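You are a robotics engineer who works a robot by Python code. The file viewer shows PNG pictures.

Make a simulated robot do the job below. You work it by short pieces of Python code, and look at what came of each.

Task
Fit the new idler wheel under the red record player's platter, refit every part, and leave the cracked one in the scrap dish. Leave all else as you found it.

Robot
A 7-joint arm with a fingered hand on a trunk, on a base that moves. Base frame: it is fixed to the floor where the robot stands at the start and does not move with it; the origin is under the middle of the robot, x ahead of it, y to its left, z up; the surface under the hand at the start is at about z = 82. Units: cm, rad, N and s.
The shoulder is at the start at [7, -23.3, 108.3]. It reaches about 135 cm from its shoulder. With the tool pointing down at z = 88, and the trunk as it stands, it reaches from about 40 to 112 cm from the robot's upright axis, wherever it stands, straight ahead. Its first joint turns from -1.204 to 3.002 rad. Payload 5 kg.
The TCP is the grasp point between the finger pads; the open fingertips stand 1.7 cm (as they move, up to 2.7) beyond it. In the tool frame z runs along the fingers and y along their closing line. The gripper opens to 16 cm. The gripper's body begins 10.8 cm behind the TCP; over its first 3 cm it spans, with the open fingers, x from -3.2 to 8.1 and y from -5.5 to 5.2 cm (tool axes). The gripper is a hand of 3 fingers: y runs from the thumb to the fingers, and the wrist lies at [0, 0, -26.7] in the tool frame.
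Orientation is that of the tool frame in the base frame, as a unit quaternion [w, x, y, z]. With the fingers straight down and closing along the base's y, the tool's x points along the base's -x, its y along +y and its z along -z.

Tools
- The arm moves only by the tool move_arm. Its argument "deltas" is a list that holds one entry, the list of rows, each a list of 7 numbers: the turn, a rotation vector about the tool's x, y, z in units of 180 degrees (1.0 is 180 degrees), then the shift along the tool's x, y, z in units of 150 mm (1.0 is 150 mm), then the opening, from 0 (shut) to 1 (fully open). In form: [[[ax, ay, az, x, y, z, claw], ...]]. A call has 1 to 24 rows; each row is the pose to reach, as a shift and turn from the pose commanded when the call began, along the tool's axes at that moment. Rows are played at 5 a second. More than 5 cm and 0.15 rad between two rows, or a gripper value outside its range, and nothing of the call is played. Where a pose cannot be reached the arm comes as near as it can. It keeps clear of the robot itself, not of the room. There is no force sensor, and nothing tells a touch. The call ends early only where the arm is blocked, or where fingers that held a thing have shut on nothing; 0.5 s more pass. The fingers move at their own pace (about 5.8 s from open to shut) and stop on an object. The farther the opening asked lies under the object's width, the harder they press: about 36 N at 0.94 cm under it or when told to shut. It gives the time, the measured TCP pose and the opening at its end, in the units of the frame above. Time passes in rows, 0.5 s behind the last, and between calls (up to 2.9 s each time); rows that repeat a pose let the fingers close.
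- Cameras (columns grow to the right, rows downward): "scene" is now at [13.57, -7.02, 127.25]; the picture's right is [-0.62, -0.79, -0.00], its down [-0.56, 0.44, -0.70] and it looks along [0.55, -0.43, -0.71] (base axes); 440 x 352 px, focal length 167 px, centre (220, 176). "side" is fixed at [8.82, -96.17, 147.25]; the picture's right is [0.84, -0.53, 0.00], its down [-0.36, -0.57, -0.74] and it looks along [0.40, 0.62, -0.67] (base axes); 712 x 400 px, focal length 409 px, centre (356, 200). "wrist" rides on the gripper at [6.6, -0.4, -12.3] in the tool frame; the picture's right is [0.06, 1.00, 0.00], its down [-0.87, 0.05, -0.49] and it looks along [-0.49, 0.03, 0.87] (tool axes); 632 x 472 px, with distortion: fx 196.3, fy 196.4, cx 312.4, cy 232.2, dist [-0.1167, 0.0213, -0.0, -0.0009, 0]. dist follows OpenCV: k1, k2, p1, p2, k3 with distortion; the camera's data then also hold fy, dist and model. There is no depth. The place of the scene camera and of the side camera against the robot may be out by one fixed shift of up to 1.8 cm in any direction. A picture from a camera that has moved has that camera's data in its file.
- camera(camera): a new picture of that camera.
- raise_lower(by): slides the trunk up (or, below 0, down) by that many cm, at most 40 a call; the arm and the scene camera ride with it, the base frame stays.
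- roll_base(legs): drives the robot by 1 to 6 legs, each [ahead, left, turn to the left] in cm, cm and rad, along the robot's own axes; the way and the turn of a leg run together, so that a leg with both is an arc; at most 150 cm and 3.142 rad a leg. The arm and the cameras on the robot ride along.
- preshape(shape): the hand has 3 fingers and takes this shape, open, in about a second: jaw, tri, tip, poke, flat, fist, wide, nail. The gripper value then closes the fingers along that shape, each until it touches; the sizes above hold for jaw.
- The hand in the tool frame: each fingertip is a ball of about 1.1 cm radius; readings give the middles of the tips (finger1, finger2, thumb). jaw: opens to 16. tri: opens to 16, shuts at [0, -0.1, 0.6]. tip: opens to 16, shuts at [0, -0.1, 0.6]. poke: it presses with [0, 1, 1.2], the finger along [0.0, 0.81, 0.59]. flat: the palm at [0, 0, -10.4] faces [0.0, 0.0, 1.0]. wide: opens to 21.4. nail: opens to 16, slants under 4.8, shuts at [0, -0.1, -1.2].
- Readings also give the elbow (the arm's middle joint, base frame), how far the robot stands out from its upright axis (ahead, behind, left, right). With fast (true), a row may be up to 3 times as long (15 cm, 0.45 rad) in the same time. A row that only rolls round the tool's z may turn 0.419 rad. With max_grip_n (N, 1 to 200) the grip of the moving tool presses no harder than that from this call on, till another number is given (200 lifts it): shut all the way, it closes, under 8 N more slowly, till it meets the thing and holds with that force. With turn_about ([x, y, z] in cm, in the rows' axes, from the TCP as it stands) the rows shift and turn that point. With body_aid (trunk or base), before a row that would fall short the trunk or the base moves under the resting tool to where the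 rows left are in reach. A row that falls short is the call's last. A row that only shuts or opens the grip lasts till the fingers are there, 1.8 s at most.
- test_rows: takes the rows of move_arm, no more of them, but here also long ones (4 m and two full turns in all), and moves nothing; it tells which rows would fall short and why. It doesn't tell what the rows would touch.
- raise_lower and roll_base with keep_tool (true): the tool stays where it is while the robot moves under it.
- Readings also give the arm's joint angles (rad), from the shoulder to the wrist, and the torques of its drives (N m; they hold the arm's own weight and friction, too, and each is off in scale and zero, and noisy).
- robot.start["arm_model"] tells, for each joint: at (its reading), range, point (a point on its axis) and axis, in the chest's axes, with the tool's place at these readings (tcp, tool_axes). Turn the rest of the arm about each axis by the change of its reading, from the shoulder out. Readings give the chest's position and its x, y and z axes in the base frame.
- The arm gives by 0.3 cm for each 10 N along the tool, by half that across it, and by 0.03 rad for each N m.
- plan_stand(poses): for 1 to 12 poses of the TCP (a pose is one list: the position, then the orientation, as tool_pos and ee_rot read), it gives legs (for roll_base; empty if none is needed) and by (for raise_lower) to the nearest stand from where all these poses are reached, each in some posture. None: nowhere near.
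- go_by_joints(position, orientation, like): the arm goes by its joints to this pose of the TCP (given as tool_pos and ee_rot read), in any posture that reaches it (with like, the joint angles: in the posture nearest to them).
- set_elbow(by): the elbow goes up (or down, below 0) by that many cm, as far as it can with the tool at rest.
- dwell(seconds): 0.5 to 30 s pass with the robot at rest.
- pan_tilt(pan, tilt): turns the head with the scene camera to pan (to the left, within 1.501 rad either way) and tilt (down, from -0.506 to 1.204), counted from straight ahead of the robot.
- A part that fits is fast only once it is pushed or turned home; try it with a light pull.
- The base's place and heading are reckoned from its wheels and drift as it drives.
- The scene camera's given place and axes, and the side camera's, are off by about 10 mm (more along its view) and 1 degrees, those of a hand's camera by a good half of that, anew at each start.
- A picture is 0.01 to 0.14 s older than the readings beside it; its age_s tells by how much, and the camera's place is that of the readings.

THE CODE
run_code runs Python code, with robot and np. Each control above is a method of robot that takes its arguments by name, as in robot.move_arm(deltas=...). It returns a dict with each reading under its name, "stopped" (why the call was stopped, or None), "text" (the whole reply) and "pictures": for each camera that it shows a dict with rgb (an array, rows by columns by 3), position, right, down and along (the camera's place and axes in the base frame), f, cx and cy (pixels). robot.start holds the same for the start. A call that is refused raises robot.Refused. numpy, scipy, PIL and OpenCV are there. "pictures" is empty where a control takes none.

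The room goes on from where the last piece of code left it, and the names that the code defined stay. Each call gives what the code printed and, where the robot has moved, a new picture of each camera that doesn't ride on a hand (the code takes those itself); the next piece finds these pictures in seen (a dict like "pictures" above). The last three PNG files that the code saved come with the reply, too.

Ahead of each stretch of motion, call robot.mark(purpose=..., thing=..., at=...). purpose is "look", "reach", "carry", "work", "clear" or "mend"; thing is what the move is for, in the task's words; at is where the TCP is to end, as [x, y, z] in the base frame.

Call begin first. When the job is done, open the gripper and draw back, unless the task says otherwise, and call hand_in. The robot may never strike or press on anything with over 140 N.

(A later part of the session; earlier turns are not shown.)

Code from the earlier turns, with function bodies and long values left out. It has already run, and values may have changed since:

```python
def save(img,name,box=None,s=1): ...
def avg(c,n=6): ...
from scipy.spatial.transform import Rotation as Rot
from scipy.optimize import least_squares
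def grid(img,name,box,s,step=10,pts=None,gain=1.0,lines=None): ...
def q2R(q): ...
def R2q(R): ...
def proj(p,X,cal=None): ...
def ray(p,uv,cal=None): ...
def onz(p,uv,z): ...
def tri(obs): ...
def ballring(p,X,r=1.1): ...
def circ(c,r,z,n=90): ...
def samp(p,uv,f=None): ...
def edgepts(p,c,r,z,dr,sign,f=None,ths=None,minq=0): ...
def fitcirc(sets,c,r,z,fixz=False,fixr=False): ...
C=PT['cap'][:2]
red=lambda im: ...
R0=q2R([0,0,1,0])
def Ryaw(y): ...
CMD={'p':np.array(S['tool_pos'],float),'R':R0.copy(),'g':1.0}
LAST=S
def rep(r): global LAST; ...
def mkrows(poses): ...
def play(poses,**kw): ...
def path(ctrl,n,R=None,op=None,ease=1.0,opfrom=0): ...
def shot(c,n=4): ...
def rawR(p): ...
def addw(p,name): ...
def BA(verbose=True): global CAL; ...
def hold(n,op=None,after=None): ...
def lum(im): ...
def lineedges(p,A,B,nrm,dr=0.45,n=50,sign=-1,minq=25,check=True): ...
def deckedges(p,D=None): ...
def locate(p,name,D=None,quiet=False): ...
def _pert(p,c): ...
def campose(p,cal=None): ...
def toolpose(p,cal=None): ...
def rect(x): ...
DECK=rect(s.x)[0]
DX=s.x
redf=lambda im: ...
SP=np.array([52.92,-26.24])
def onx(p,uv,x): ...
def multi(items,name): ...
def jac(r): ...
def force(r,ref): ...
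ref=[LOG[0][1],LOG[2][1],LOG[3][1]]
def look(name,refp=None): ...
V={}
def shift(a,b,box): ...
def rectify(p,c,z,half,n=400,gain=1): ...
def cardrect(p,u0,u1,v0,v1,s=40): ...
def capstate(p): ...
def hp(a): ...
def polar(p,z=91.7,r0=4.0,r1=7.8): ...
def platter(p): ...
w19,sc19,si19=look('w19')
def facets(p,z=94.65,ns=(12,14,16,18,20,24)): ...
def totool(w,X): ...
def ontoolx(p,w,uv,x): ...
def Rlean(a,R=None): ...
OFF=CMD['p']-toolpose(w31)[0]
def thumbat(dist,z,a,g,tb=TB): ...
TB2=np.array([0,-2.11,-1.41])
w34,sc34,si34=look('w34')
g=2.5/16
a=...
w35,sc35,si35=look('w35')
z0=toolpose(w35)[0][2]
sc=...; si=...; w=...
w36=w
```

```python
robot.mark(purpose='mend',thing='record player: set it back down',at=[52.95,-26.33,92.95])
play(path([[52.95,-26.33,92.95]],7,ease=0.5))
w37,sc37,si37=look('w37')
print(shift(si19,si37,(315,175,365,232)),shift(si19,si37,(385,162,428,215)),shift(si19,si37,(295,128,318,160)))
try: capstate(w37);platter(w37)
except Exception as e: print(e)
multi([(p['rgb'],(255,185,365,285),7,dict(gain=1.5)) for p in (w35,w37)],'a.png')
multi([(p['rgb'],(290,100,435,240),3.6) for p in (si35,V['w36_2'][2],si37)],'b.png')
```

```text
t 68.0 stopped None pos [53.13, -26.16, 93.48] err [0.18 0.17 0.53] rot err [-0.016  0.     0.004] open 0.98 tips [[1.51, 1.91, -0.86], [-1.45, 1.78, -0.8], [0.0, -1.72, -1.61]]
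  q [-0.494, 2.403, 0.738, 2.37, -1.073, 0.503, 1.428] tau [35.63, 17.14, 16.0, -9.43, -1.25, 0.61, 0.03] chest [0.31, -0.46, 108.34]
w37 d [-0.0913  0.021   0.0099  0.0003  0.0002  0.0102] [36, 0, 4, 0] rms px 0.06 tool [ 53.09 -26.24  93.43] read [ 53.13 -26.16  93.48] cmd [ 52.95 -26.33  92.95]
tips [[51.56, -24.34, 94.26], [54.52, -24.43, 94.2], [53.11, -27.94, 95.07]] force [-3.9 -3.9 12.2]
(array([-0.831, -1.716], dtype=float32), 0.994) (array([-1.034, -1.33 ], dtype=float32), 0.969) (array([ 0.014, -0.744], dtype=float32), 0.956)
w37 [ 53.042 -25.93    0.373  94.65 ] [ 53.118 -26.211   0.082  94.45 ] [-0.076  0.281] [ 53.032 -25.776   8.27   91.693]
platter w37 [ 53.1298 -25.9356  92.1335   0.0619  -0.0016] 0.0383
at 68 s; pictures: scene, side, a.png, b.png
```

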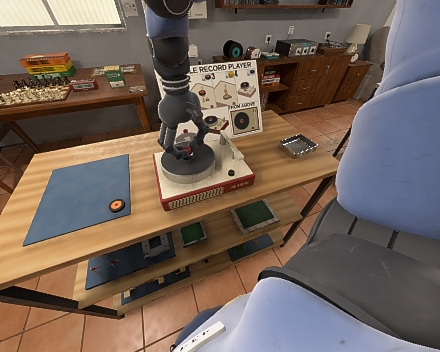

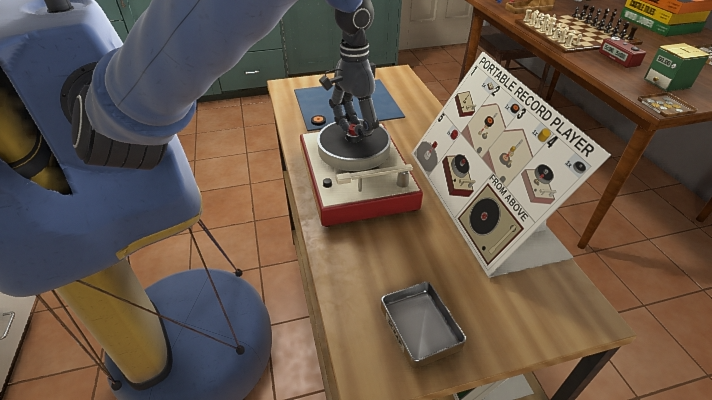

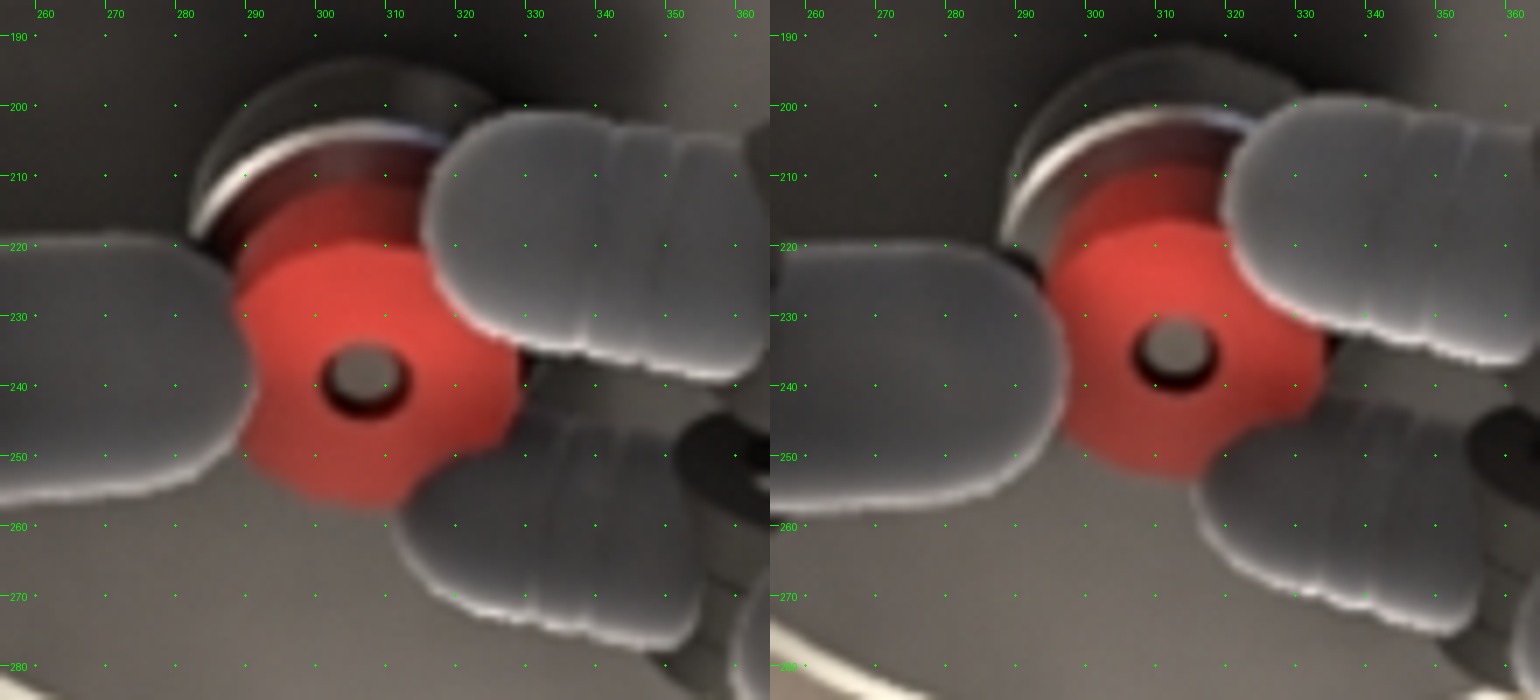

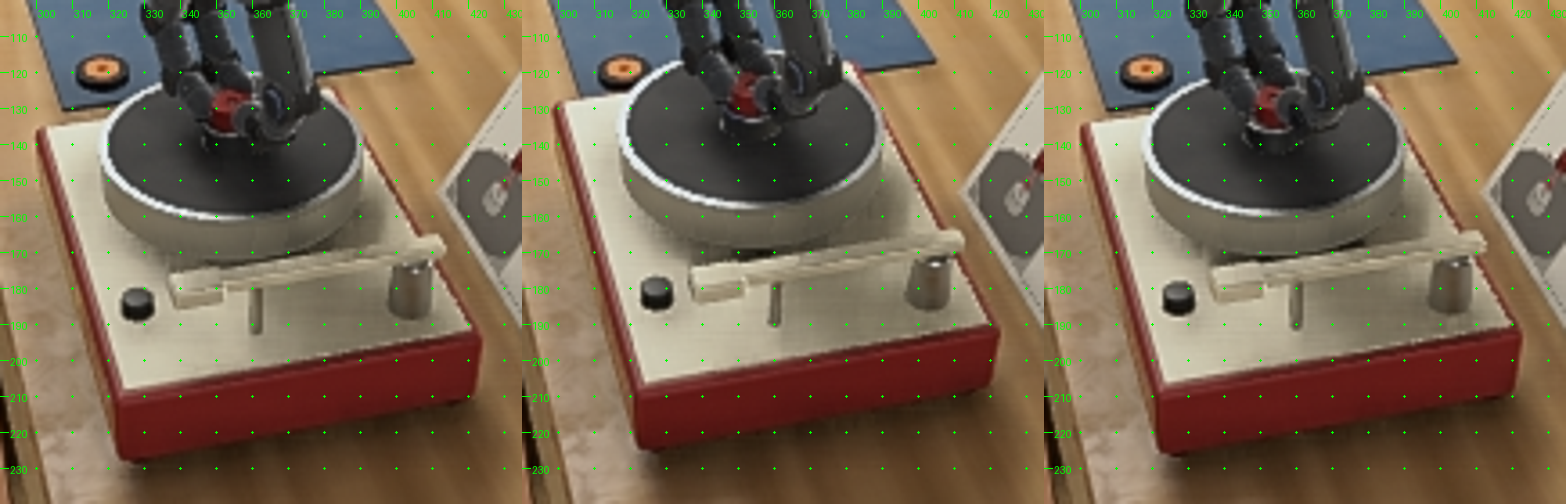

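```python
robot.mark(purpose='mend',thing='red cap: ease the grip',at=[53.05,-26.05,93.2])
play([(np.array([53.05,-26.15,92.9]),R0,2.4/16),(np.array([53.05,-26.05,93.0]),R0,2.4/16),(np.array([53.05,-26.05,93.0]),R0,2.4/16),(np.array([53.05,-26.0,93.2]),R0,2.4/16)])
w38=shot('wrist');si38=shot('side');sc38=shot('scene');w38['id']='w38';print(force(LAST,ref))
print(shift(si19,si38,(315,175,365,232)),shift(si19,si38,(385,162,428,215)),shift(si19,si38,(295,128,318,160)))
def deckedges(p,D=None,dr=0.45):
    D=DECK if D is None else D; c=D.mean(0); E=[]
    for i in range(4):
        A,B=D[i],D[(i+1)%4]; n=np.cross(B-A,[0,0,1]); n/=np.linalg.norm(n)
        if n@(A-c)<0: n=-n
        E.append((A,n,lineedges(p,A,B,n,dr=dr)))
    return E
def fitdeck(ps,x0,dr=0.45,prior=2):
    x=np.array(x0[:3],float)
    for it in range(3):
        EE=[(p,deckedges(p,rect(np.r_[x,DX[3:]])[0],dr*(2 if it==0 else 1))) for p in ps]
        def res(y):
            D,N=rect(np.r_[y,DX[3:]]); r=[]
            for p,E in EE:
                for i,(A,n,uv) in enumerate(E):
                    if len(uv): r+=list((onz(p,uv,DX[5])-D[i])@N[i])
            return np.array(r)
        s=least_squares(res,x,loss='cauchy',f_scale=0.04);x=s.x
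    print('deck',x.round(4),(x-DX[:3]).round(4),[[len(e[2]) for e in E] for p,E in EE],np.median(abs(s.fun)).round(3));return x
DX0=DX.copy()
xa=fitdeck([si19],DX,0.6);xb=fitdeck([si38],DX[:3]+[0,0.5,-0.015],0.6);print(xb-xa)
xw=fitdeck([w38],DX[:3]+[0,0.5,-0.015])
grid(w38['rgb'],'a.png',(0,0,632,472),2,step=20,gain=1.2)
```

```text
t 69.3 stopped None pos [53.22, -26.03, 93.18] err [ 0.17 -0.03 -0.02] rot err [ 0.002 -0.002  0.   ] open 2.83 tips [[1.43, 2.58, -1.19], [-1.47, 2.62, -1.22], [0.02, -2.52, -1.28]]
  q [-0.492, 2.4, 0.726, 2.37, -1.051, 0.499, 1.433] tau [29.82, 17.27, 13.95, -8.28, 0.21, -0.33, 0.12] chest [0.33, -0.45, 108.41]
[ 0.3 -0.2 -1.4]
(array([-0.828, -1.711], dtype=float32), 0.994) (array([-1.046, -1.335], dtype=float32), 0.97) (array([ 0.022, -0.754], dtype=float32), 0.957)
deck [ 51.2351 -30.0694  -0.3024] [-0.0639 -0.1861 -0.002 ] [[29, 48, 28, 0]] 0.035
deck [ 51.3934 -29.5675  -0.3099] [ 0.0944  0.3158 -0.0095] [[29, 47, 30, 0]] 0.049
[ 0.15831019  0.50189316 -0.00747851]
deck [ 51.4361 -29.385   -0.3081] [ 0.1372  0.4983 -0.0077] [[36, 0, 4, 23]] 0.004
at 69 s; pictures: scene, side, a.png
```

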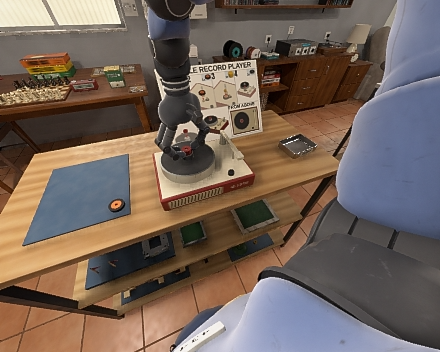

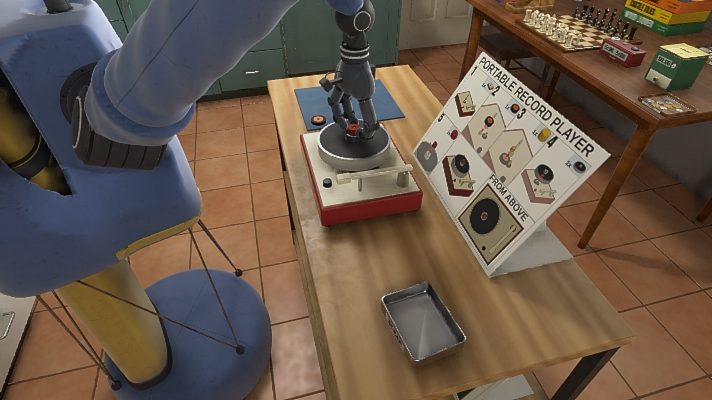

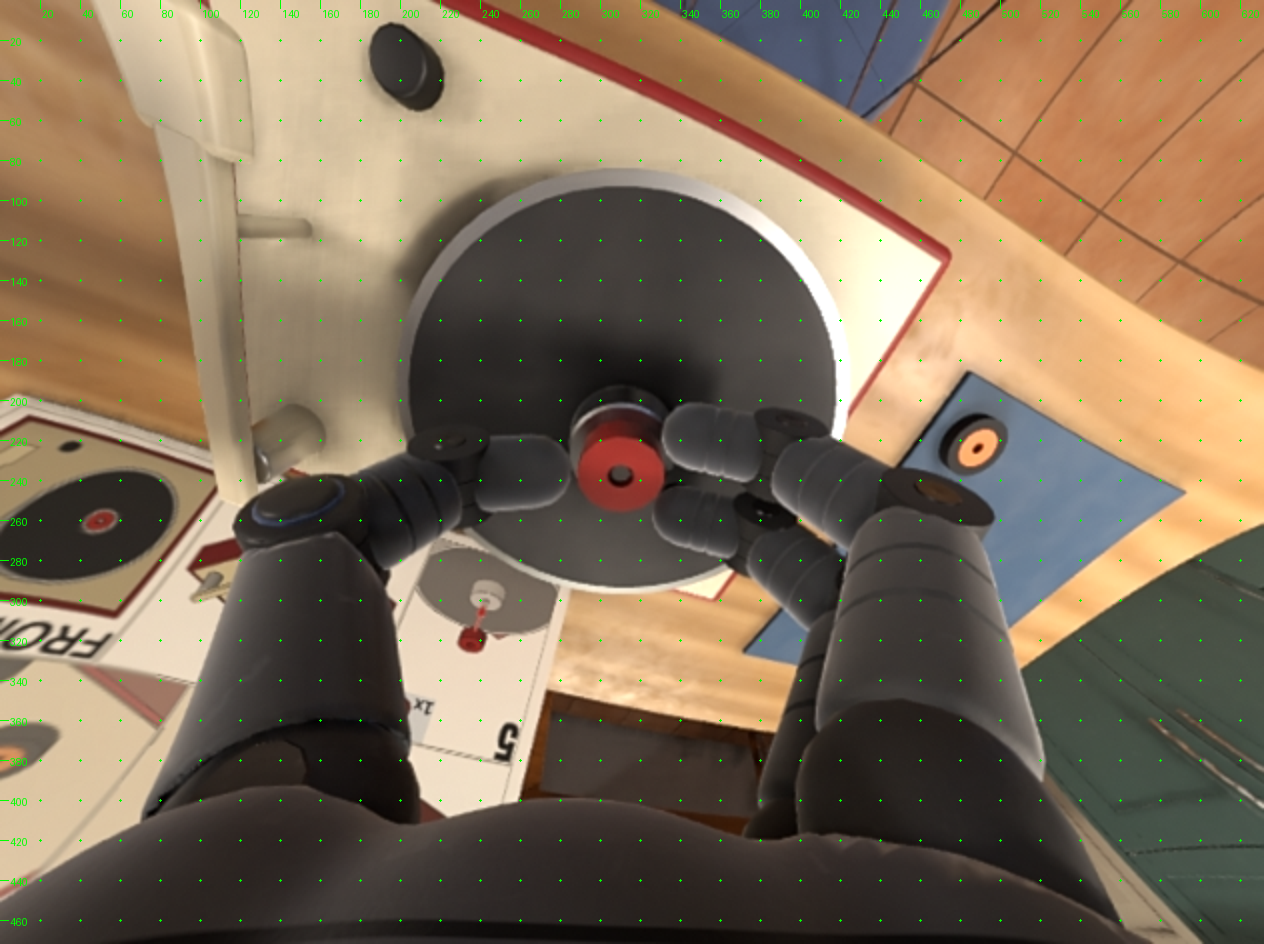

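```python
def rot2(a): return np.array([[np.cos(a),-np.sin(a)],[np.sin(a),np.cos(a)]])
SPD=rot2(-DX0[2])@(np.array([52.912,-26.215])-DX0[:2])
def setdeck(x):
    global DX,DECK,SP,C
    DX=np.r_[x[:3],DX0[3:]];DECK=rect(DX)[0];SP=DX[:2]+rot2(DX[2])@SPD;C=SP;print('spindle',SP.round(3))
setdeck(DX0[:3]+[0.15,0.5,-0.0076])
locate(w38,'w38',DECK);capstate(w38);platter(w38);facets(w38,ns=(14,))
OFF=CMD['p']-toolpose(w38)[0];print(OFF)
robot.mark(purpose='reach',thing='red cap',at=[SP[0],SP[1]-0.12,92.9])
p=np.r_[SP+[0,-0.12],92.85]+OFF
a=[(p+[0,0,0.25],R0,2.2/16),(p,R0,2.2/16)]
play(a+hold(1,None,a)+hold(6,0,a))
w39,sc39,si39=look('w39');platter(w39);capstate(w39);facets(w39,ns=(14,))
PIV=np.r_[SP,0]+np.r_[OFF[:2],0]
def turned(p,R,a,dz=0):
    Q=Rot.from_rotvec([0,0,a]).as_matrix(); return PIV+Q@(p-PIV)+[0,0,dz],Q@R
robot.mark(purpose='work',thing='red cap: turn it to the left',at=[SP[0],SP[1]-0.12,92.9])
play([(*turned(CMD['p'],CMD['R'],a_),0.0) for a_ in (0.1,0.22)])
w40,sc40,si40=look('w40');platter(w40);capstate(w40);facets(w40,ns=(14,))
multi([(p['rgb'],(255,185,365,285),7,dict(gain=1.5)) for p in (w39,w40)],'a.png')
```

```text
spindle [ 53.09  -25.727]
w38 d [ 0.0144 -0.0004 -0.0095  0.0003  0.0001  0.0002] [36, 0, 4, 23] rms px 0.07 tool [ 53.12 -26.04  93.09] read [ 53.22 -26.03  93.18] cmd [ 53.05 -26.    93.2 ]
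w38 [ 53.095 -25.729   0.415  94.65 ] [ 53.13  -25.729   0.28   94.45 ] [-0.035  0.   ] [ 53.062 -25.723   8.27   91.689]
platter w38 [ 53.0599 -25.7213  91.6865  -0.0009  -0.0007] 0.0056
w38 343 [(14, 0.0112, 7.6)]
[-0.06827007  0.04289291  0.11149019]
t 71.9 stopped None pos [53.09, -25.9, 92.92] err [ 0.07 -0.1  -0.04] rot err [ 0.006 -0.002  0.   ] open 1.44 tips [[1.56, 1.48, -1.36], [-1.49, 1.63, -1.24], [-0.02, -2.02, -1.48]]
  q [-0.496, 2.398, 0.726, 2.374, -1.045, 0.496, 1.435] tau [29.99, 18.66, 14.04, -7.71, 0.79, -0.02, 0.02] chest [0.33, -0.48, 108.42]
w39 d [-0.0426  0.0136  0.0008  0.001  -0.0002  0.0012] [36, 0, 3, 22] rms px 0.08 tool [ 53.04 -25.89  92.9 ] read [ 53.09 -25.9   92.92] cmd [ 53.02 -25.8   92.96]
tips [[51.48, -24.42, 94.27], [54.53, -24.27, 94.15], [53.07, -27.92, 94.37]] force [-0.6  1.7 -1.8]
platter w39 [ 53.0625 -25.7341  91.709   -0.0012   0.0001] 0.0058
w39 [ 53.111 -25.737   0.415  94.65 ] [ 53.15  -25.741   0.285  94.45 ] [-0.039  0.004] [ 53.066 -25.739   8.27   91.714]
w39 214 [(14, 0.0105, 6.9)]
t 72.7 stopped None pos [53.04, -25.82, 92.78] err [-0.01 -0.02 -0.18] rot err [ 0.0062 -0.0013 -0.0095] open 1.38 tips [[1.52, 1.58, -1.28], [-1.45, 1.53, -1.29], [-0.02, -2.02, -1.48]]
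  q [-0.527, 2.377, 0.775, 2.372, -1.089, 0.494, 1.223] tau [29.7, 19.03, 14.03, -5.58, 0.86, 0.64, -0.27] chest [0.46, -0.54, 108.36]
w40 d [-0.0167  0.0739 -0.0659  0.0016  0.0001  0.0003] [33, 0, 16, 21] rms px 0.09 tool [ 53.1  -25.89  92.91] read [ 53.04 -25.82  92.78] cmd [ 53.05 -25.8   92.96]
tips [[51.28, -24.67, 94.19], [54.2, -24.09, 94.2], [53.54, -27.87, 94.38]] force [-3.2  2.3 -2.9]
platter w40 [ 53.0468 -25.7573  91.7005  -0.0028  -0.0032] 0.0061
w40 [ 53.088 -25.743   0.42   94.65 ] [ 53.097 -25.737   0.307  94.45 ] [-0.009 -0.006] [ 53.053 -25.745   8.27   91.716]
w40 204 [(14, 0.0175, -12.7)]
at 73 s; pictures: scene, side, a.png
```

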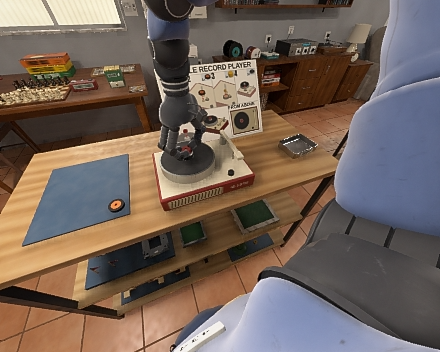

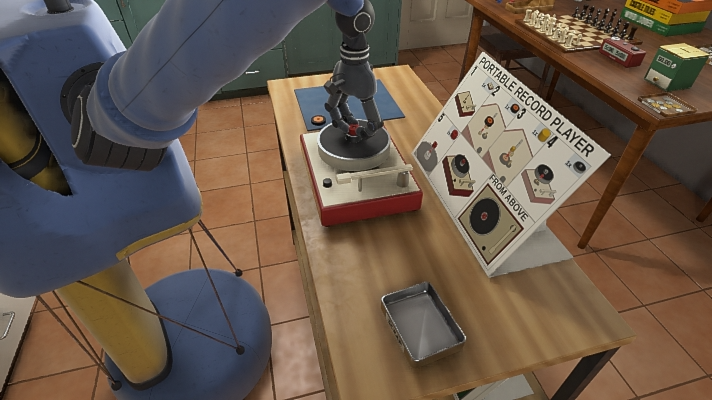

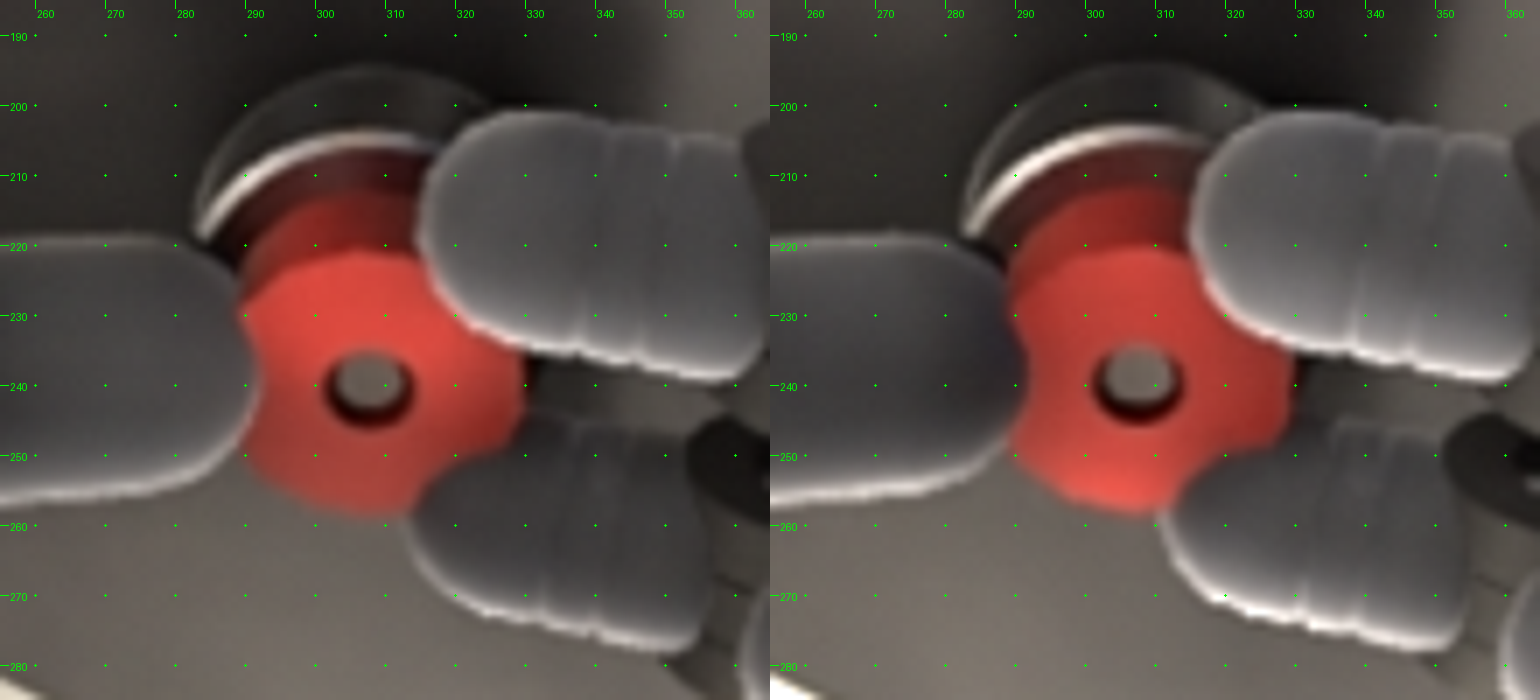

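```python
ws=[w39,w40]
for i,da in enumerate((0.15,0.3,0.35)):
    play([(*turned(CMD['p'],CMD['R'],a_),0.0) for a_ in (da/3,2*da/3,da)])
    w,sc,si=look('w41_%d'%i);capstate(w);facets(w,ns=(14,));ws.append(w)
multi([(p['rgb'],(275,195,340,270),7,dict(gain=1.5)) for p in ws[2:]],'a.png')
save(np.hstack([rectify(p,SP,94.65,1.8,360,1.4) for p in ws]),'b.png')
```

```text
t 73.6 stopped None pos [53.05, -25.82, 92.79] err [-0.01 -0.02 -0.17] rot err [ 0.0004 -0.002  -0.0081] open 1.37 tips [[1.51, 1.55, -1.28], [-1.45, 1.53, -1.29], [-0.02, -2.02, -1.48]]
  q [-0.527, 2.375, 0.778, 2.372, -1.094, 0.492, 1.073] tau [29.42, 19.65, 13.88, -6.57, 0.4, 0.71, -0.14] chest [0.43, -0.53, 108.31]
w41_0 d [ 0.0497  0.0485 -0.1057  0.0006  0.0003  0.0002] [33, 0, 20, 17] rms px 0.07 tool [ 53.12 -25.89  92.91] read [ 53.05 -25.82  92.79] cmd [ 53.06 -25.8   92.96]
tips [[51.16, -24.98, 94.18], [53.93, -23.95, 94.2], [53.85, -27.78, 94.39]] force [-3.4  1.  -0.8]
w41_0 [ 53.082 -25.755   0.427  94.65 ] [ 53.107 -25.735   0.301  94.45 ] [-0.025 -0.02 ] [ 53.061 -25.753   8.27   91.71 ]
w41_0 164 [(14, 0.017, -2.6)]
t 74.5 stopped None pos [53.08, -25.8, 92.79] err [-0.02 -0.02 -0.17] rot err [ 0.0031  0.0032 -0.0037] open 1.33 tips [[1.51, 1.55, -1.28], [-1.45, 1.53, -1.29], [-0.02, -2.02, -1.48]]
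  q [-0.525, 2.381, 0.771, 2.368, -1.087, 0.497, 0.768] tau [29.79, 18.65, 14.39, -6.39, 0.66, 0.28, 0.0] chest [0.32, -0.6, 108.32]
w41_1 d [-0.0497  0.0698  0.0123 -0.0001  0.0002  0.0008] [36, 0, 25, 5] rms px 0.11 tool [ 53.18 -25.83  92.89] read [ 53.08 -25.8   92.79] cmd [ 53.1  -25.78  92.96]
tips [[51.04, -25.54, 94.18], [53.38, -23.73, 94.19], [54.44, -27.41, 94.37]] force [-1.9  1.6 -2.2]
w41_1 [ 53.096 -25.72    0.435  94.65 ] [ 53.121 -25.698   0.307  94.45 ] [-0.025 -0.022] [ 53.083 -25.709   8.27   91.693]
w41_1 213 [(14, 0.0143, -9.8)]
t 75.5 stopped None pos [53.27, -25.69, 92.95] err [ 0.15  0.06 -0.01] rot err [-0.001   0.0017 -0.0023] open 1.33 tips [[1.51, 1.55, -1.28], [-1.45, 1.53, -1.29], [-0.02, -2.02, -1.48]]
  q [-0.522, 2.388, 0.764, 2.368, -1.082, 0.494, 0.419] tau [29.53, 18.74, 13.62, -6.32, 0.62, 0.43, 0.04] chest [0.32, -0.59, 108.31]
w41_2 d [ 0.1223  0.0836 -0.0942 -0.0008  0.0001 -0.0017] [32, 0, 31, 8] rms px 0.38 tool [ 53.2  -25.82  92.88] read [ 53.27 -25.69  92.95] cmd [ 53.12 -25.75  92.96]
tips [[51.08, -26.28, 94.16], [52.66, -23.78, 94.17], [54.93, -26.86, 94.37]] force [-2.4  1.4 -2.7]
w41_2 [ 53.073 -25.745   0.439  94.65 ] [ 53.09  -25.718   0.318  94.45 ] [-0.017 -0.027] [ 53.072 -25.734   8.27   91.677]
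w41_2 213 [(14, 0.0131, 10.6)]
at 75 s; pictures: scene, side, a.png, b.png
```

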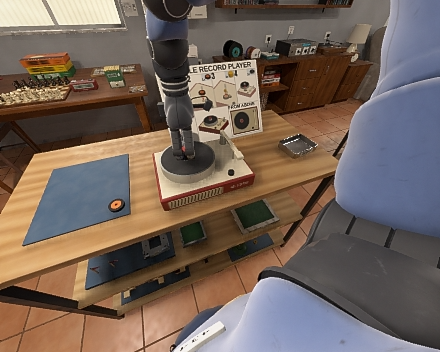

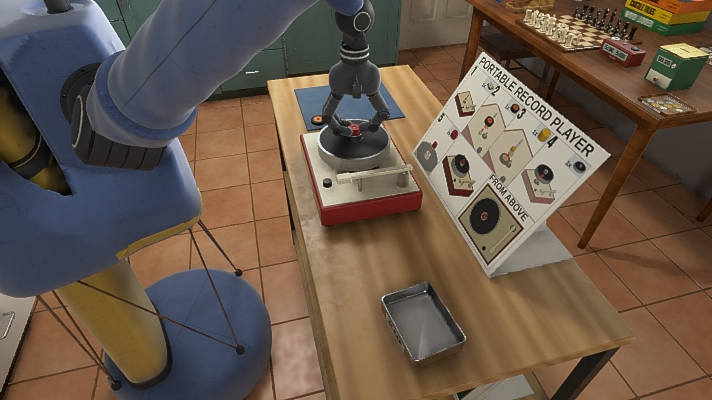

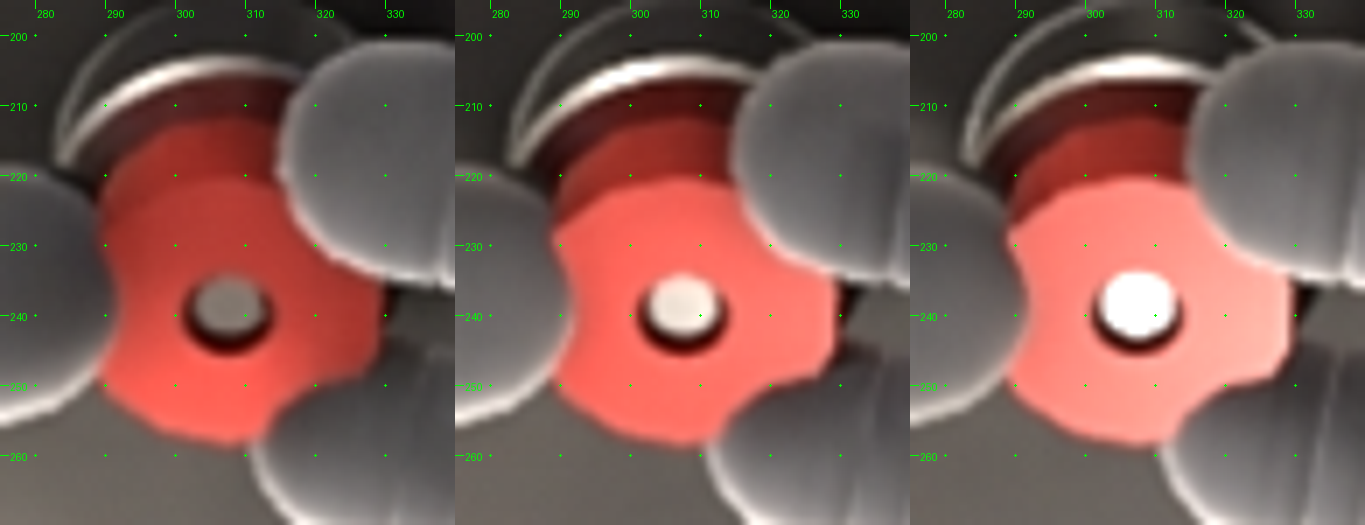

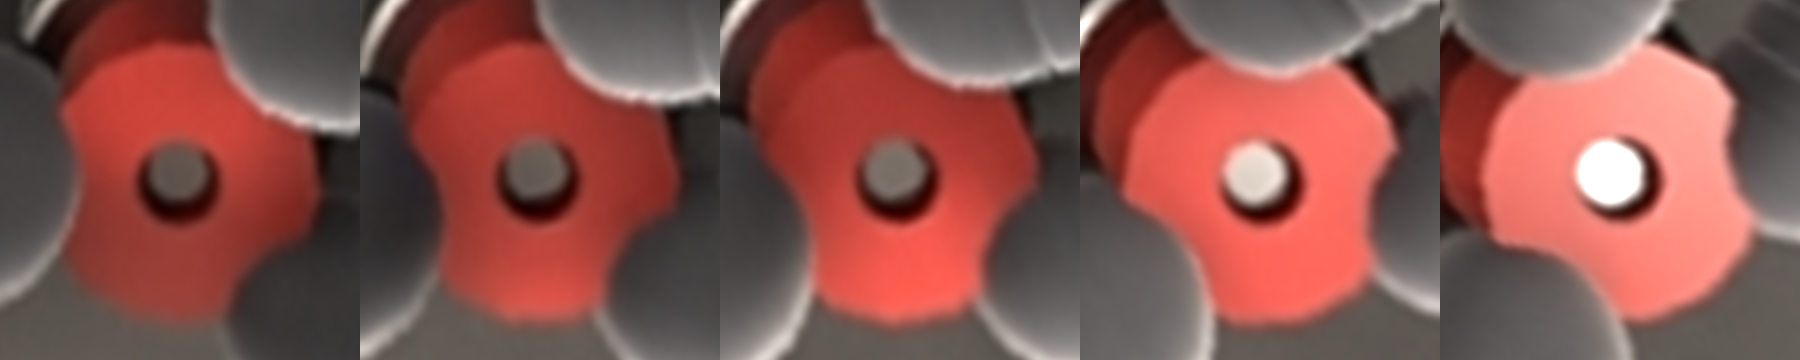

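```python
YAW=1.02
play([(*turned(CMD['p'],CMD['R'],a_,0.25),0.0) for a_ in (0.2,0.4,0.6,0.8)]);YAW+=0.8
w42,sc42,si42=look('w42');capstate(w42);facets(w42,ns=(14,))
multi([(p['rgb'],(275,195,340,270),9,dict(gain=1.3)) for p in (ws[-1],w42)],'a.png')
multi([(si42['rgb'],(320,95,390,160),11,dict(gain=1.5)),(sc42['rgb'],(150,115,220,180),11,dict(gain=1.5))],'c.png')
```

```text
Traceback (most recent call last):
  File "code57", line 3, in <module>
    play([(*turned(CMD['p'],CMD['R'],a_,0.25),0.0) for a_ in (0.2,0.4,0.6,0.8)]);YAW+=0.8
    ~~~~^^^^^^^^^^^^^^^^^^^^^^^^^^^^^^^^^^^^^^^^^^^^^^^^^^^^^^^^^^^^^^^^^^^^^^^^
  File "code8", line 19, in play
    r=robot.move_arm(deltas=[mkrows(poses)],**kw)
Refused: row 1 steps farther than a row can; nothing moved
at 75 s; pictures: scene, side
```

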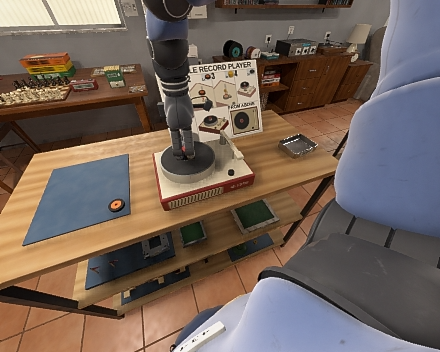

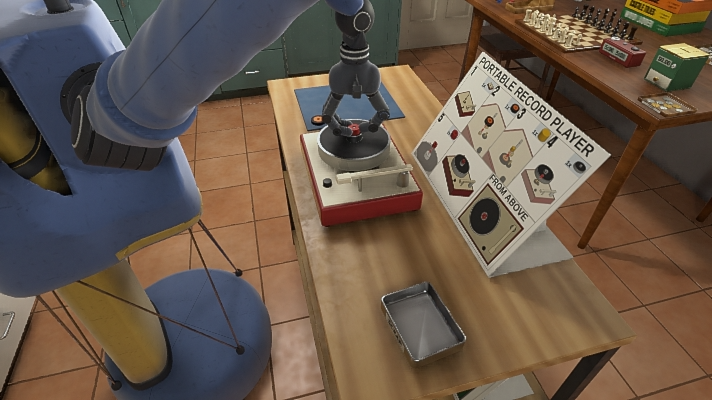

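```python
def turnrows(da,dz=0,g=0.0):
    n=int(np.ceil(abs(da)/0.145)); return [(*turned(CMD['p'],CMD['R'],da*i/n,dz*i/n),g) for i in range(1,n+1)]
play(turnrows(0.8,0.25));YAW+=0.8
w42,sc42,si42=look('w42');capstate(w42);facets(w42,ns=(14,))
multi([(p['rgb'],(275,195,340,270),9,dict(gain=1.3)) for p in (ws[-1],w42)],'a.png')
multi([(si42['rgb'],(320,95,390,160),11,dict(gain=1.5)),(sc42['rgb'],(150,115,220,180),11,dict(gain=1.5))],'c.png')
```

```text
t 77.2 stopped None pos [53.21, -25.78, 92.97] err [ 0.07 -0.13 -0.24] rot err [0.0005 0.0072 0.0018] open 1.3 tips [[1.51, 1.55, -1.28], [-1.52, 1.47, -1.15], [-0.02, -2.02, -1.48]]
  q [-0.508, 2.4, 0.747, 2.365, -1.065, 0.506, -0.386] tau [32.69, 18.29, 15.57, -7.57, 0.46, 0.79, 0.06] chest [0.42, -0.61, 108.21]
w42 d [-0.0063  0.0757 -0.1023 -0.0025  0.0002  0.0009] [30, 0, 36, 10] rms px 0.08 tool [ 53.28 -25.71  92.93] read [ 53.21 -25.78  92.97] cmd [ 53.14 -25.65  93.21]
tips [[52.16, -27.56, 94.22], [51.48, -24.6, 94.08], [55.24, -25.19, 94.4]] force [-3.8  1.2  4.9]
w42 [ 53.149 -25.738   0.439  94.65 ] [ 53.149 -25.721   0.314  94.45 ] [ 0.    -0.017] [ 53.116 -25.736   8.27   91.67 ]
w42 214 [(14, 0.014, 5.3)]
at 77 s; pictures: scene, side, a.png, c.png
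```

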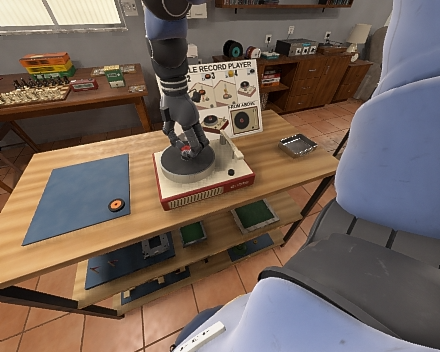

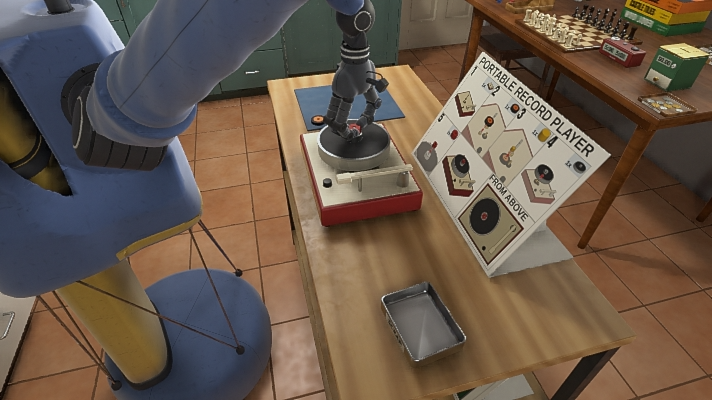

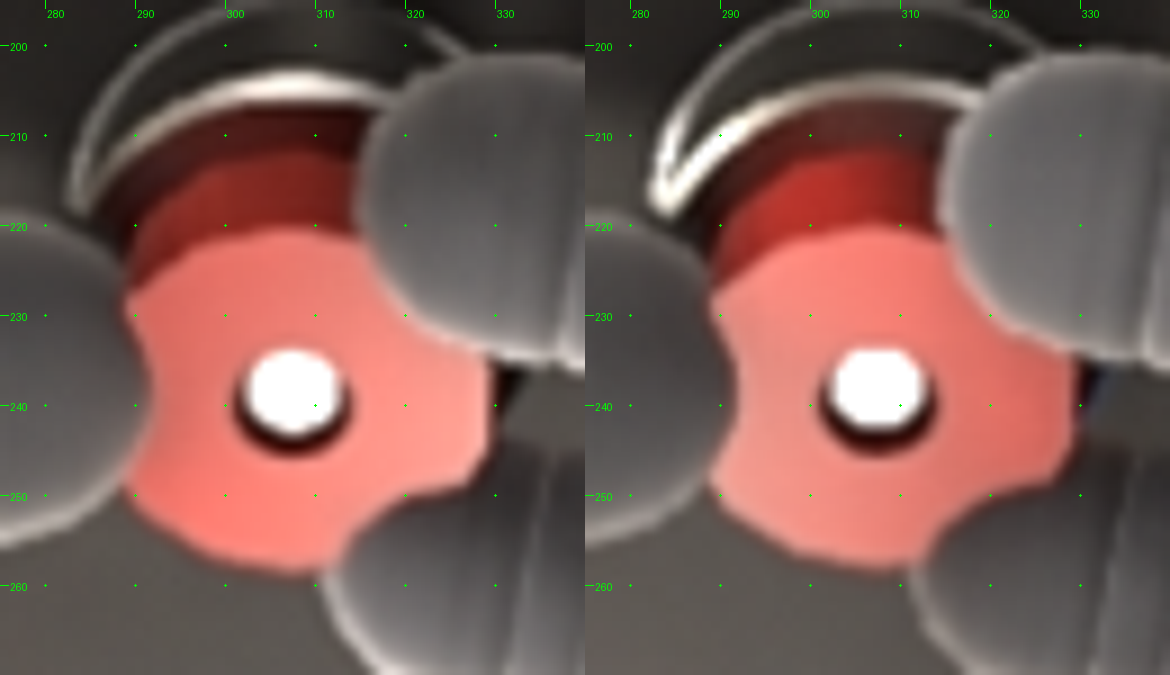

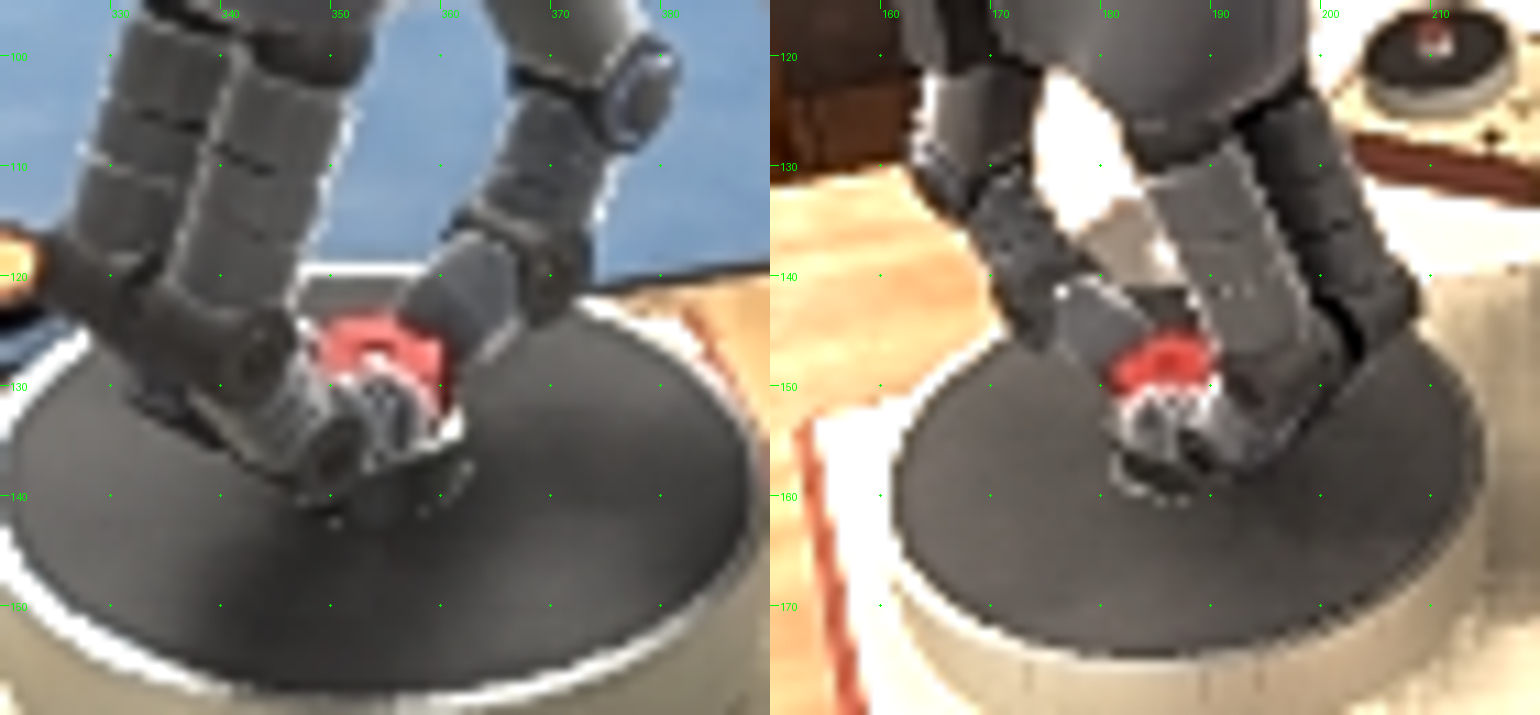

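```python
robot.mark(purpose='work',thing='red nut: unscrew it',at=[SP[0],SP[1],93.2])
play(turnrows(2.5,0.03));YAW+=2.5
w43,sc43,si43=look('w43');capstate(w43);facets(w43,ns=(14,))
multi([(p['rgb'],(275,195,340,270),9,dict(gain=1.3)) for p in (w40,w43)],'a.png')
multi([(si43['rgb'],(320,95,390,160),11,dict(gain=1.5)),(sc43['rgb'],(150,115,220,180),11,dict(gain=1.5))],'c.png')
```

```text
t 81.1 stopped None pos [53.03, -25.69, 93.04] err [ 0.12 -0.05 -0.2 ] rot err [-0.0033  0.005  -0.0018] open 1.25 tips [[1.55, 1.53, -1.16], [-1.52, 1.47, -1.15], [-0.02, -2.02, -1.48]]
  q [-0.508, 2.4, 0.75, 2.374, -1.066, 0.501, -2.876] tau [32.61, 18.66, 15.12, -7.76, 0.47, 0.79, 0.1] chest [0.37, -0.56, 108.48]
w43 d [-0.0328 -0.0638 -0.0469  0.0008 -0.0003  0.0006] [35, 0, 19, 50] rms px 0.11 tool [ 53.   -25.62  92.99] read [ 53.03 -25.69  93.04] cmd [ 52.91 -25.64  93.24]
tips [[55.02, -24.77, 94.14], [53.78, -27.58, 94.13], [51.14, -24.86, 94.48]] force [-3.7  1.1  4.7]
w43 [ 53.147 -25.749   0.418  94.65 ] [ 53.155 -25.705   0.293  94.45 ] [-0.008 -0.044] [ 53.133 -25.681   8.27   91.67 ]
w43 219 [(14, 0.0096, -5.8)]
at 81 s; pictures: scene, side, a.png, c.png
```

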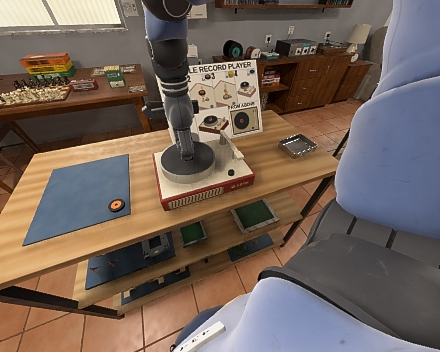

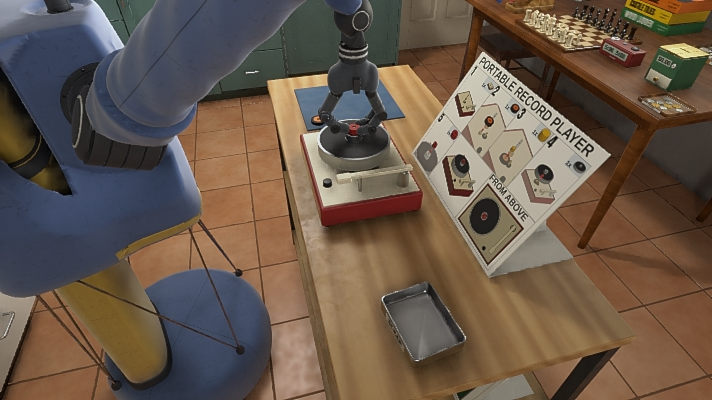

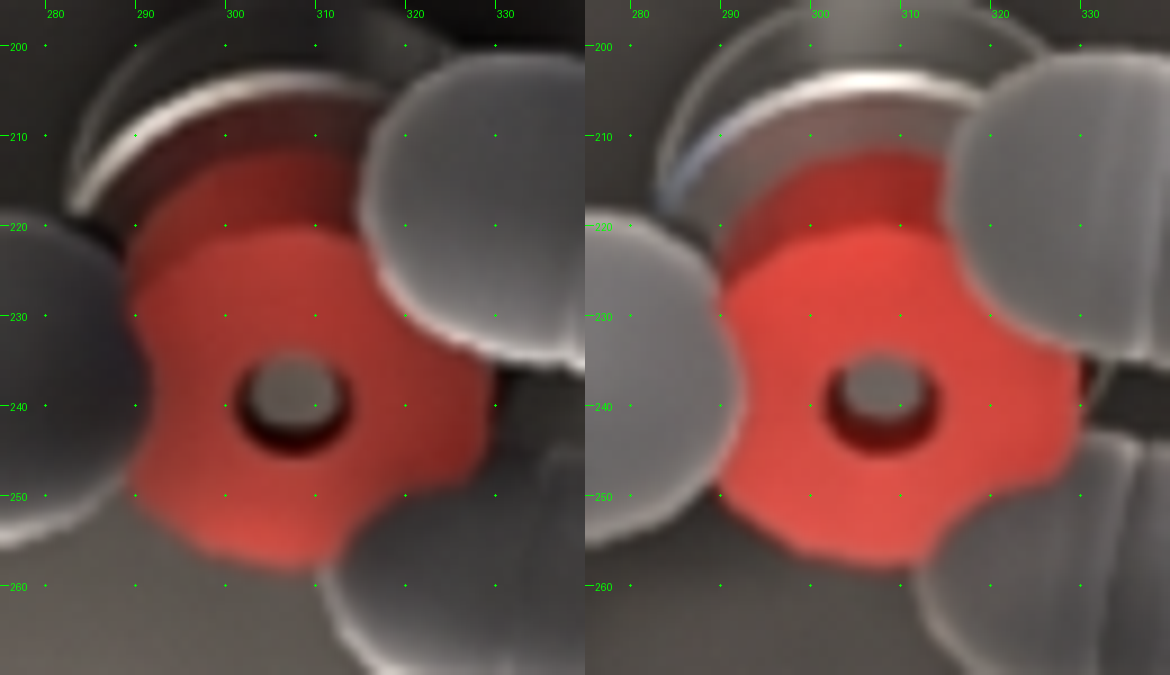

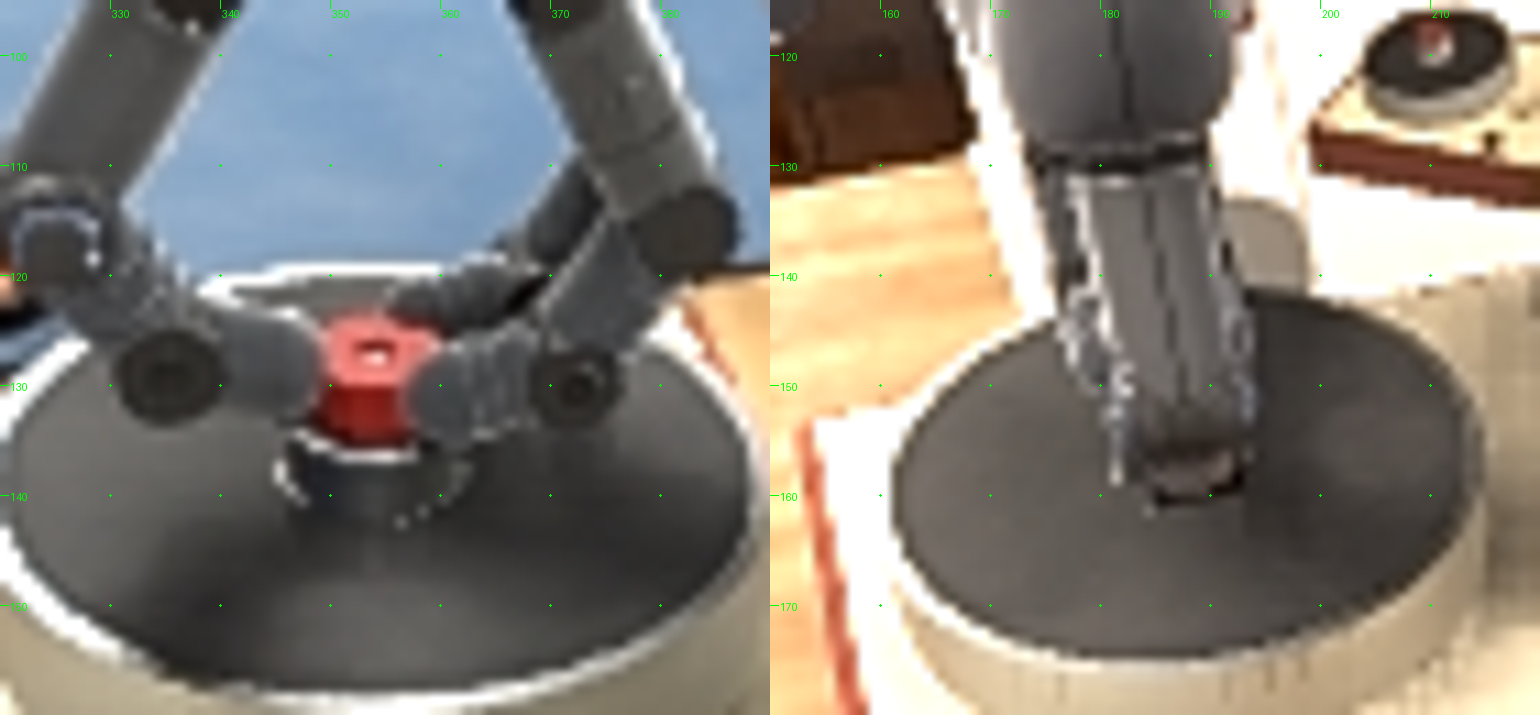

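```python
AX=np.array([53.08,-25.70]); NUT=4.22
def rollrows(da,g,start=None,step=0.41):
    p,R=(CMD['p'],CMD['R']) if start is None else start[:2]
    n=int(np.ceil(abs(da)/step)); return [(p,Rot.from_rotvec([0,0,da*i/n]).as_matrix()@R,g) for i in range(1,n+1)]
def roll(da,g,step=0.41,**kw):
    global YAW
    n=int(np.ceil(abs(da)/step))
    r=robot.move_arm(deltas=[[[0,0,float(-da*i/n/np.pi),0,0,0,g] for i in range(1,n+1)]],**kw)
    CMD['R']=Rot.from_rotvec([0,0,da]).as_matrix()@CMD['R'];CMD['g']=g;YAW+=da;rep(r)
    if r['stopped']: print(r['text'])
    return r
robot.mark(purpose='work',thing='red nut: unscrew it',at=[AX[0],AX[1],93.3])
g=3.2/16
play([(np.r_[CMD['p'][:2],93.1],CMD['R'],g),(np.r_[CMD['p'][:2],93.1],CMD['R'],g),(np.r_[AX,93.15],CMD['R'],g)])
roll(-5.74,g)
play(hold(2,0)+[(np.r_[AX,93.42],CMD['R'],0.0)],max_grip_n=25)
w44,sc44,si44=look('w44');capstate(w44)
roll(2.87,0.0);NUT+=2.87
w45,sc45,si45=look('w45');capstate(w45)
multi([(p['rgb'],(275,195,340,270),9,dict(gain=1.3)) for p in (w44,w45)],'a.png')
```

```text
t 82.1 stopped None pos [53.06, -25.77, 93.08] err [-0.02 -0.07 -0.07] rot err [-0.0033  0.005  -0.0018] open 2.91 tips [[1.55, 2.76, -1.2], [-1.49, 2.57, -1.14], [0.05, -2.94, -1.3]]
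  q [-0.508, 2.398, 0.749, 2.37, -1.066, 0.501, -2.88] tau [30.49, 17.66, 14.93, -7.64, 0.29, -0.36, -0.05] chest [0.27, -0.44, 108.43]
t 85.7 stopped None pos [53.17, -25.78, 92.99] err [ 0.09 -0.08 -0.16] rot err [-0.0017  0.0041 -0.0051] open 3.3 tips [[1.55, 2.76, -1.2], [-1.58, 2.64, -1.19], [-0.02, -2.83, -1.39]]
  q [-0.614, 2.327, 0.906, 2.367, -1.201, 0.49, 2.854] tau [32.11, 17.61, 14.9, -8.05, 0.49, -0.06, 0.0] chest [0.28, -0.45, 108.42]
t 87.8 stopped None pos [53.16, -25.76, 93.02] err [ 0.08 -0.06 -0.4 ] rot err [-0.0002  0.0028 -0.0007] open 1.31 tips [[1.46, 1.54, -1.16], [-1.51, 1.44, -1.04], [-0.04, -2.2, -1.35]]
  q [-0.613, 2.328, 0.906, 2.368, -1.201, 0.492, 2.848] tau [34.21, 17.92, 17.98, -8.76, 0.58, -0.02, 0.08] chest [0.32, -0.47, 108.41]
w44 d [ 0.0519 -0.0261  0.077   0.0012 -0.0005  0.0013] [38, 0, 29, 49] rms px 0.07 tool [ 53.1  -25.71  93.12] read [ 53.16 -25.76  93.02] cmd [ 53.08 -25.7   93.42]
tips [[54.4, -24.04, 94.27], [54.75, -26.99, 94.14], [50.94, -26.09, 94.48]] force [-1.   1.3  7.4]
w44 [ 53.15  -25.759   0.414  94.65 ] [ 53.148 -25.758   0.27   94.45 ] [ 0.002 -0.001] [ 53.101 -25.681   8.27   91.687]
t 89.8 stopped None pos [53.23, -25.58, 93.11] err [ 0.15  0.12 -0.31] rot err [0.0045 0.004  0.002 ] open 1.12 tips [[1.51, 1.58, -1.02], [-1.54, 1.45, -1.06], [-0.04, -2.2, -1.35]]
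  q [-0.569, 2.353, 0.845, 2.367, -1.15, 0.499, -0.019] tau [33.89, 19.54, 17.54, -7.21, 0.57, 0.34, 0.01] chest [0.36, -0.54, 108.42]
w45 d [-0.0181  0.0088 -0.1254 -0.0006  0.0016  0.0007] [31, 0, 26, 10] rms px 0.52 tool [ 53.16 -25.73  93.16] read [ 53.23 -25.58  93.11] cmd [ 53.08 -25.7   93.42]
tips [[51.41, -27.04, 94.19], [51.9, -24.03, 94.23], [55.35, -25.95, 94.5]] force [-2.4  1.6  5.5]
w45 [ 53.149 -25.689   0.439  94.65 ] [ 53.153 -25.713   0.309  94.45 ] [-0.004  0.024] [ 53.113 -25.752   8.27   91.657]
at 90 s; pictures: scene, side, a.png
```

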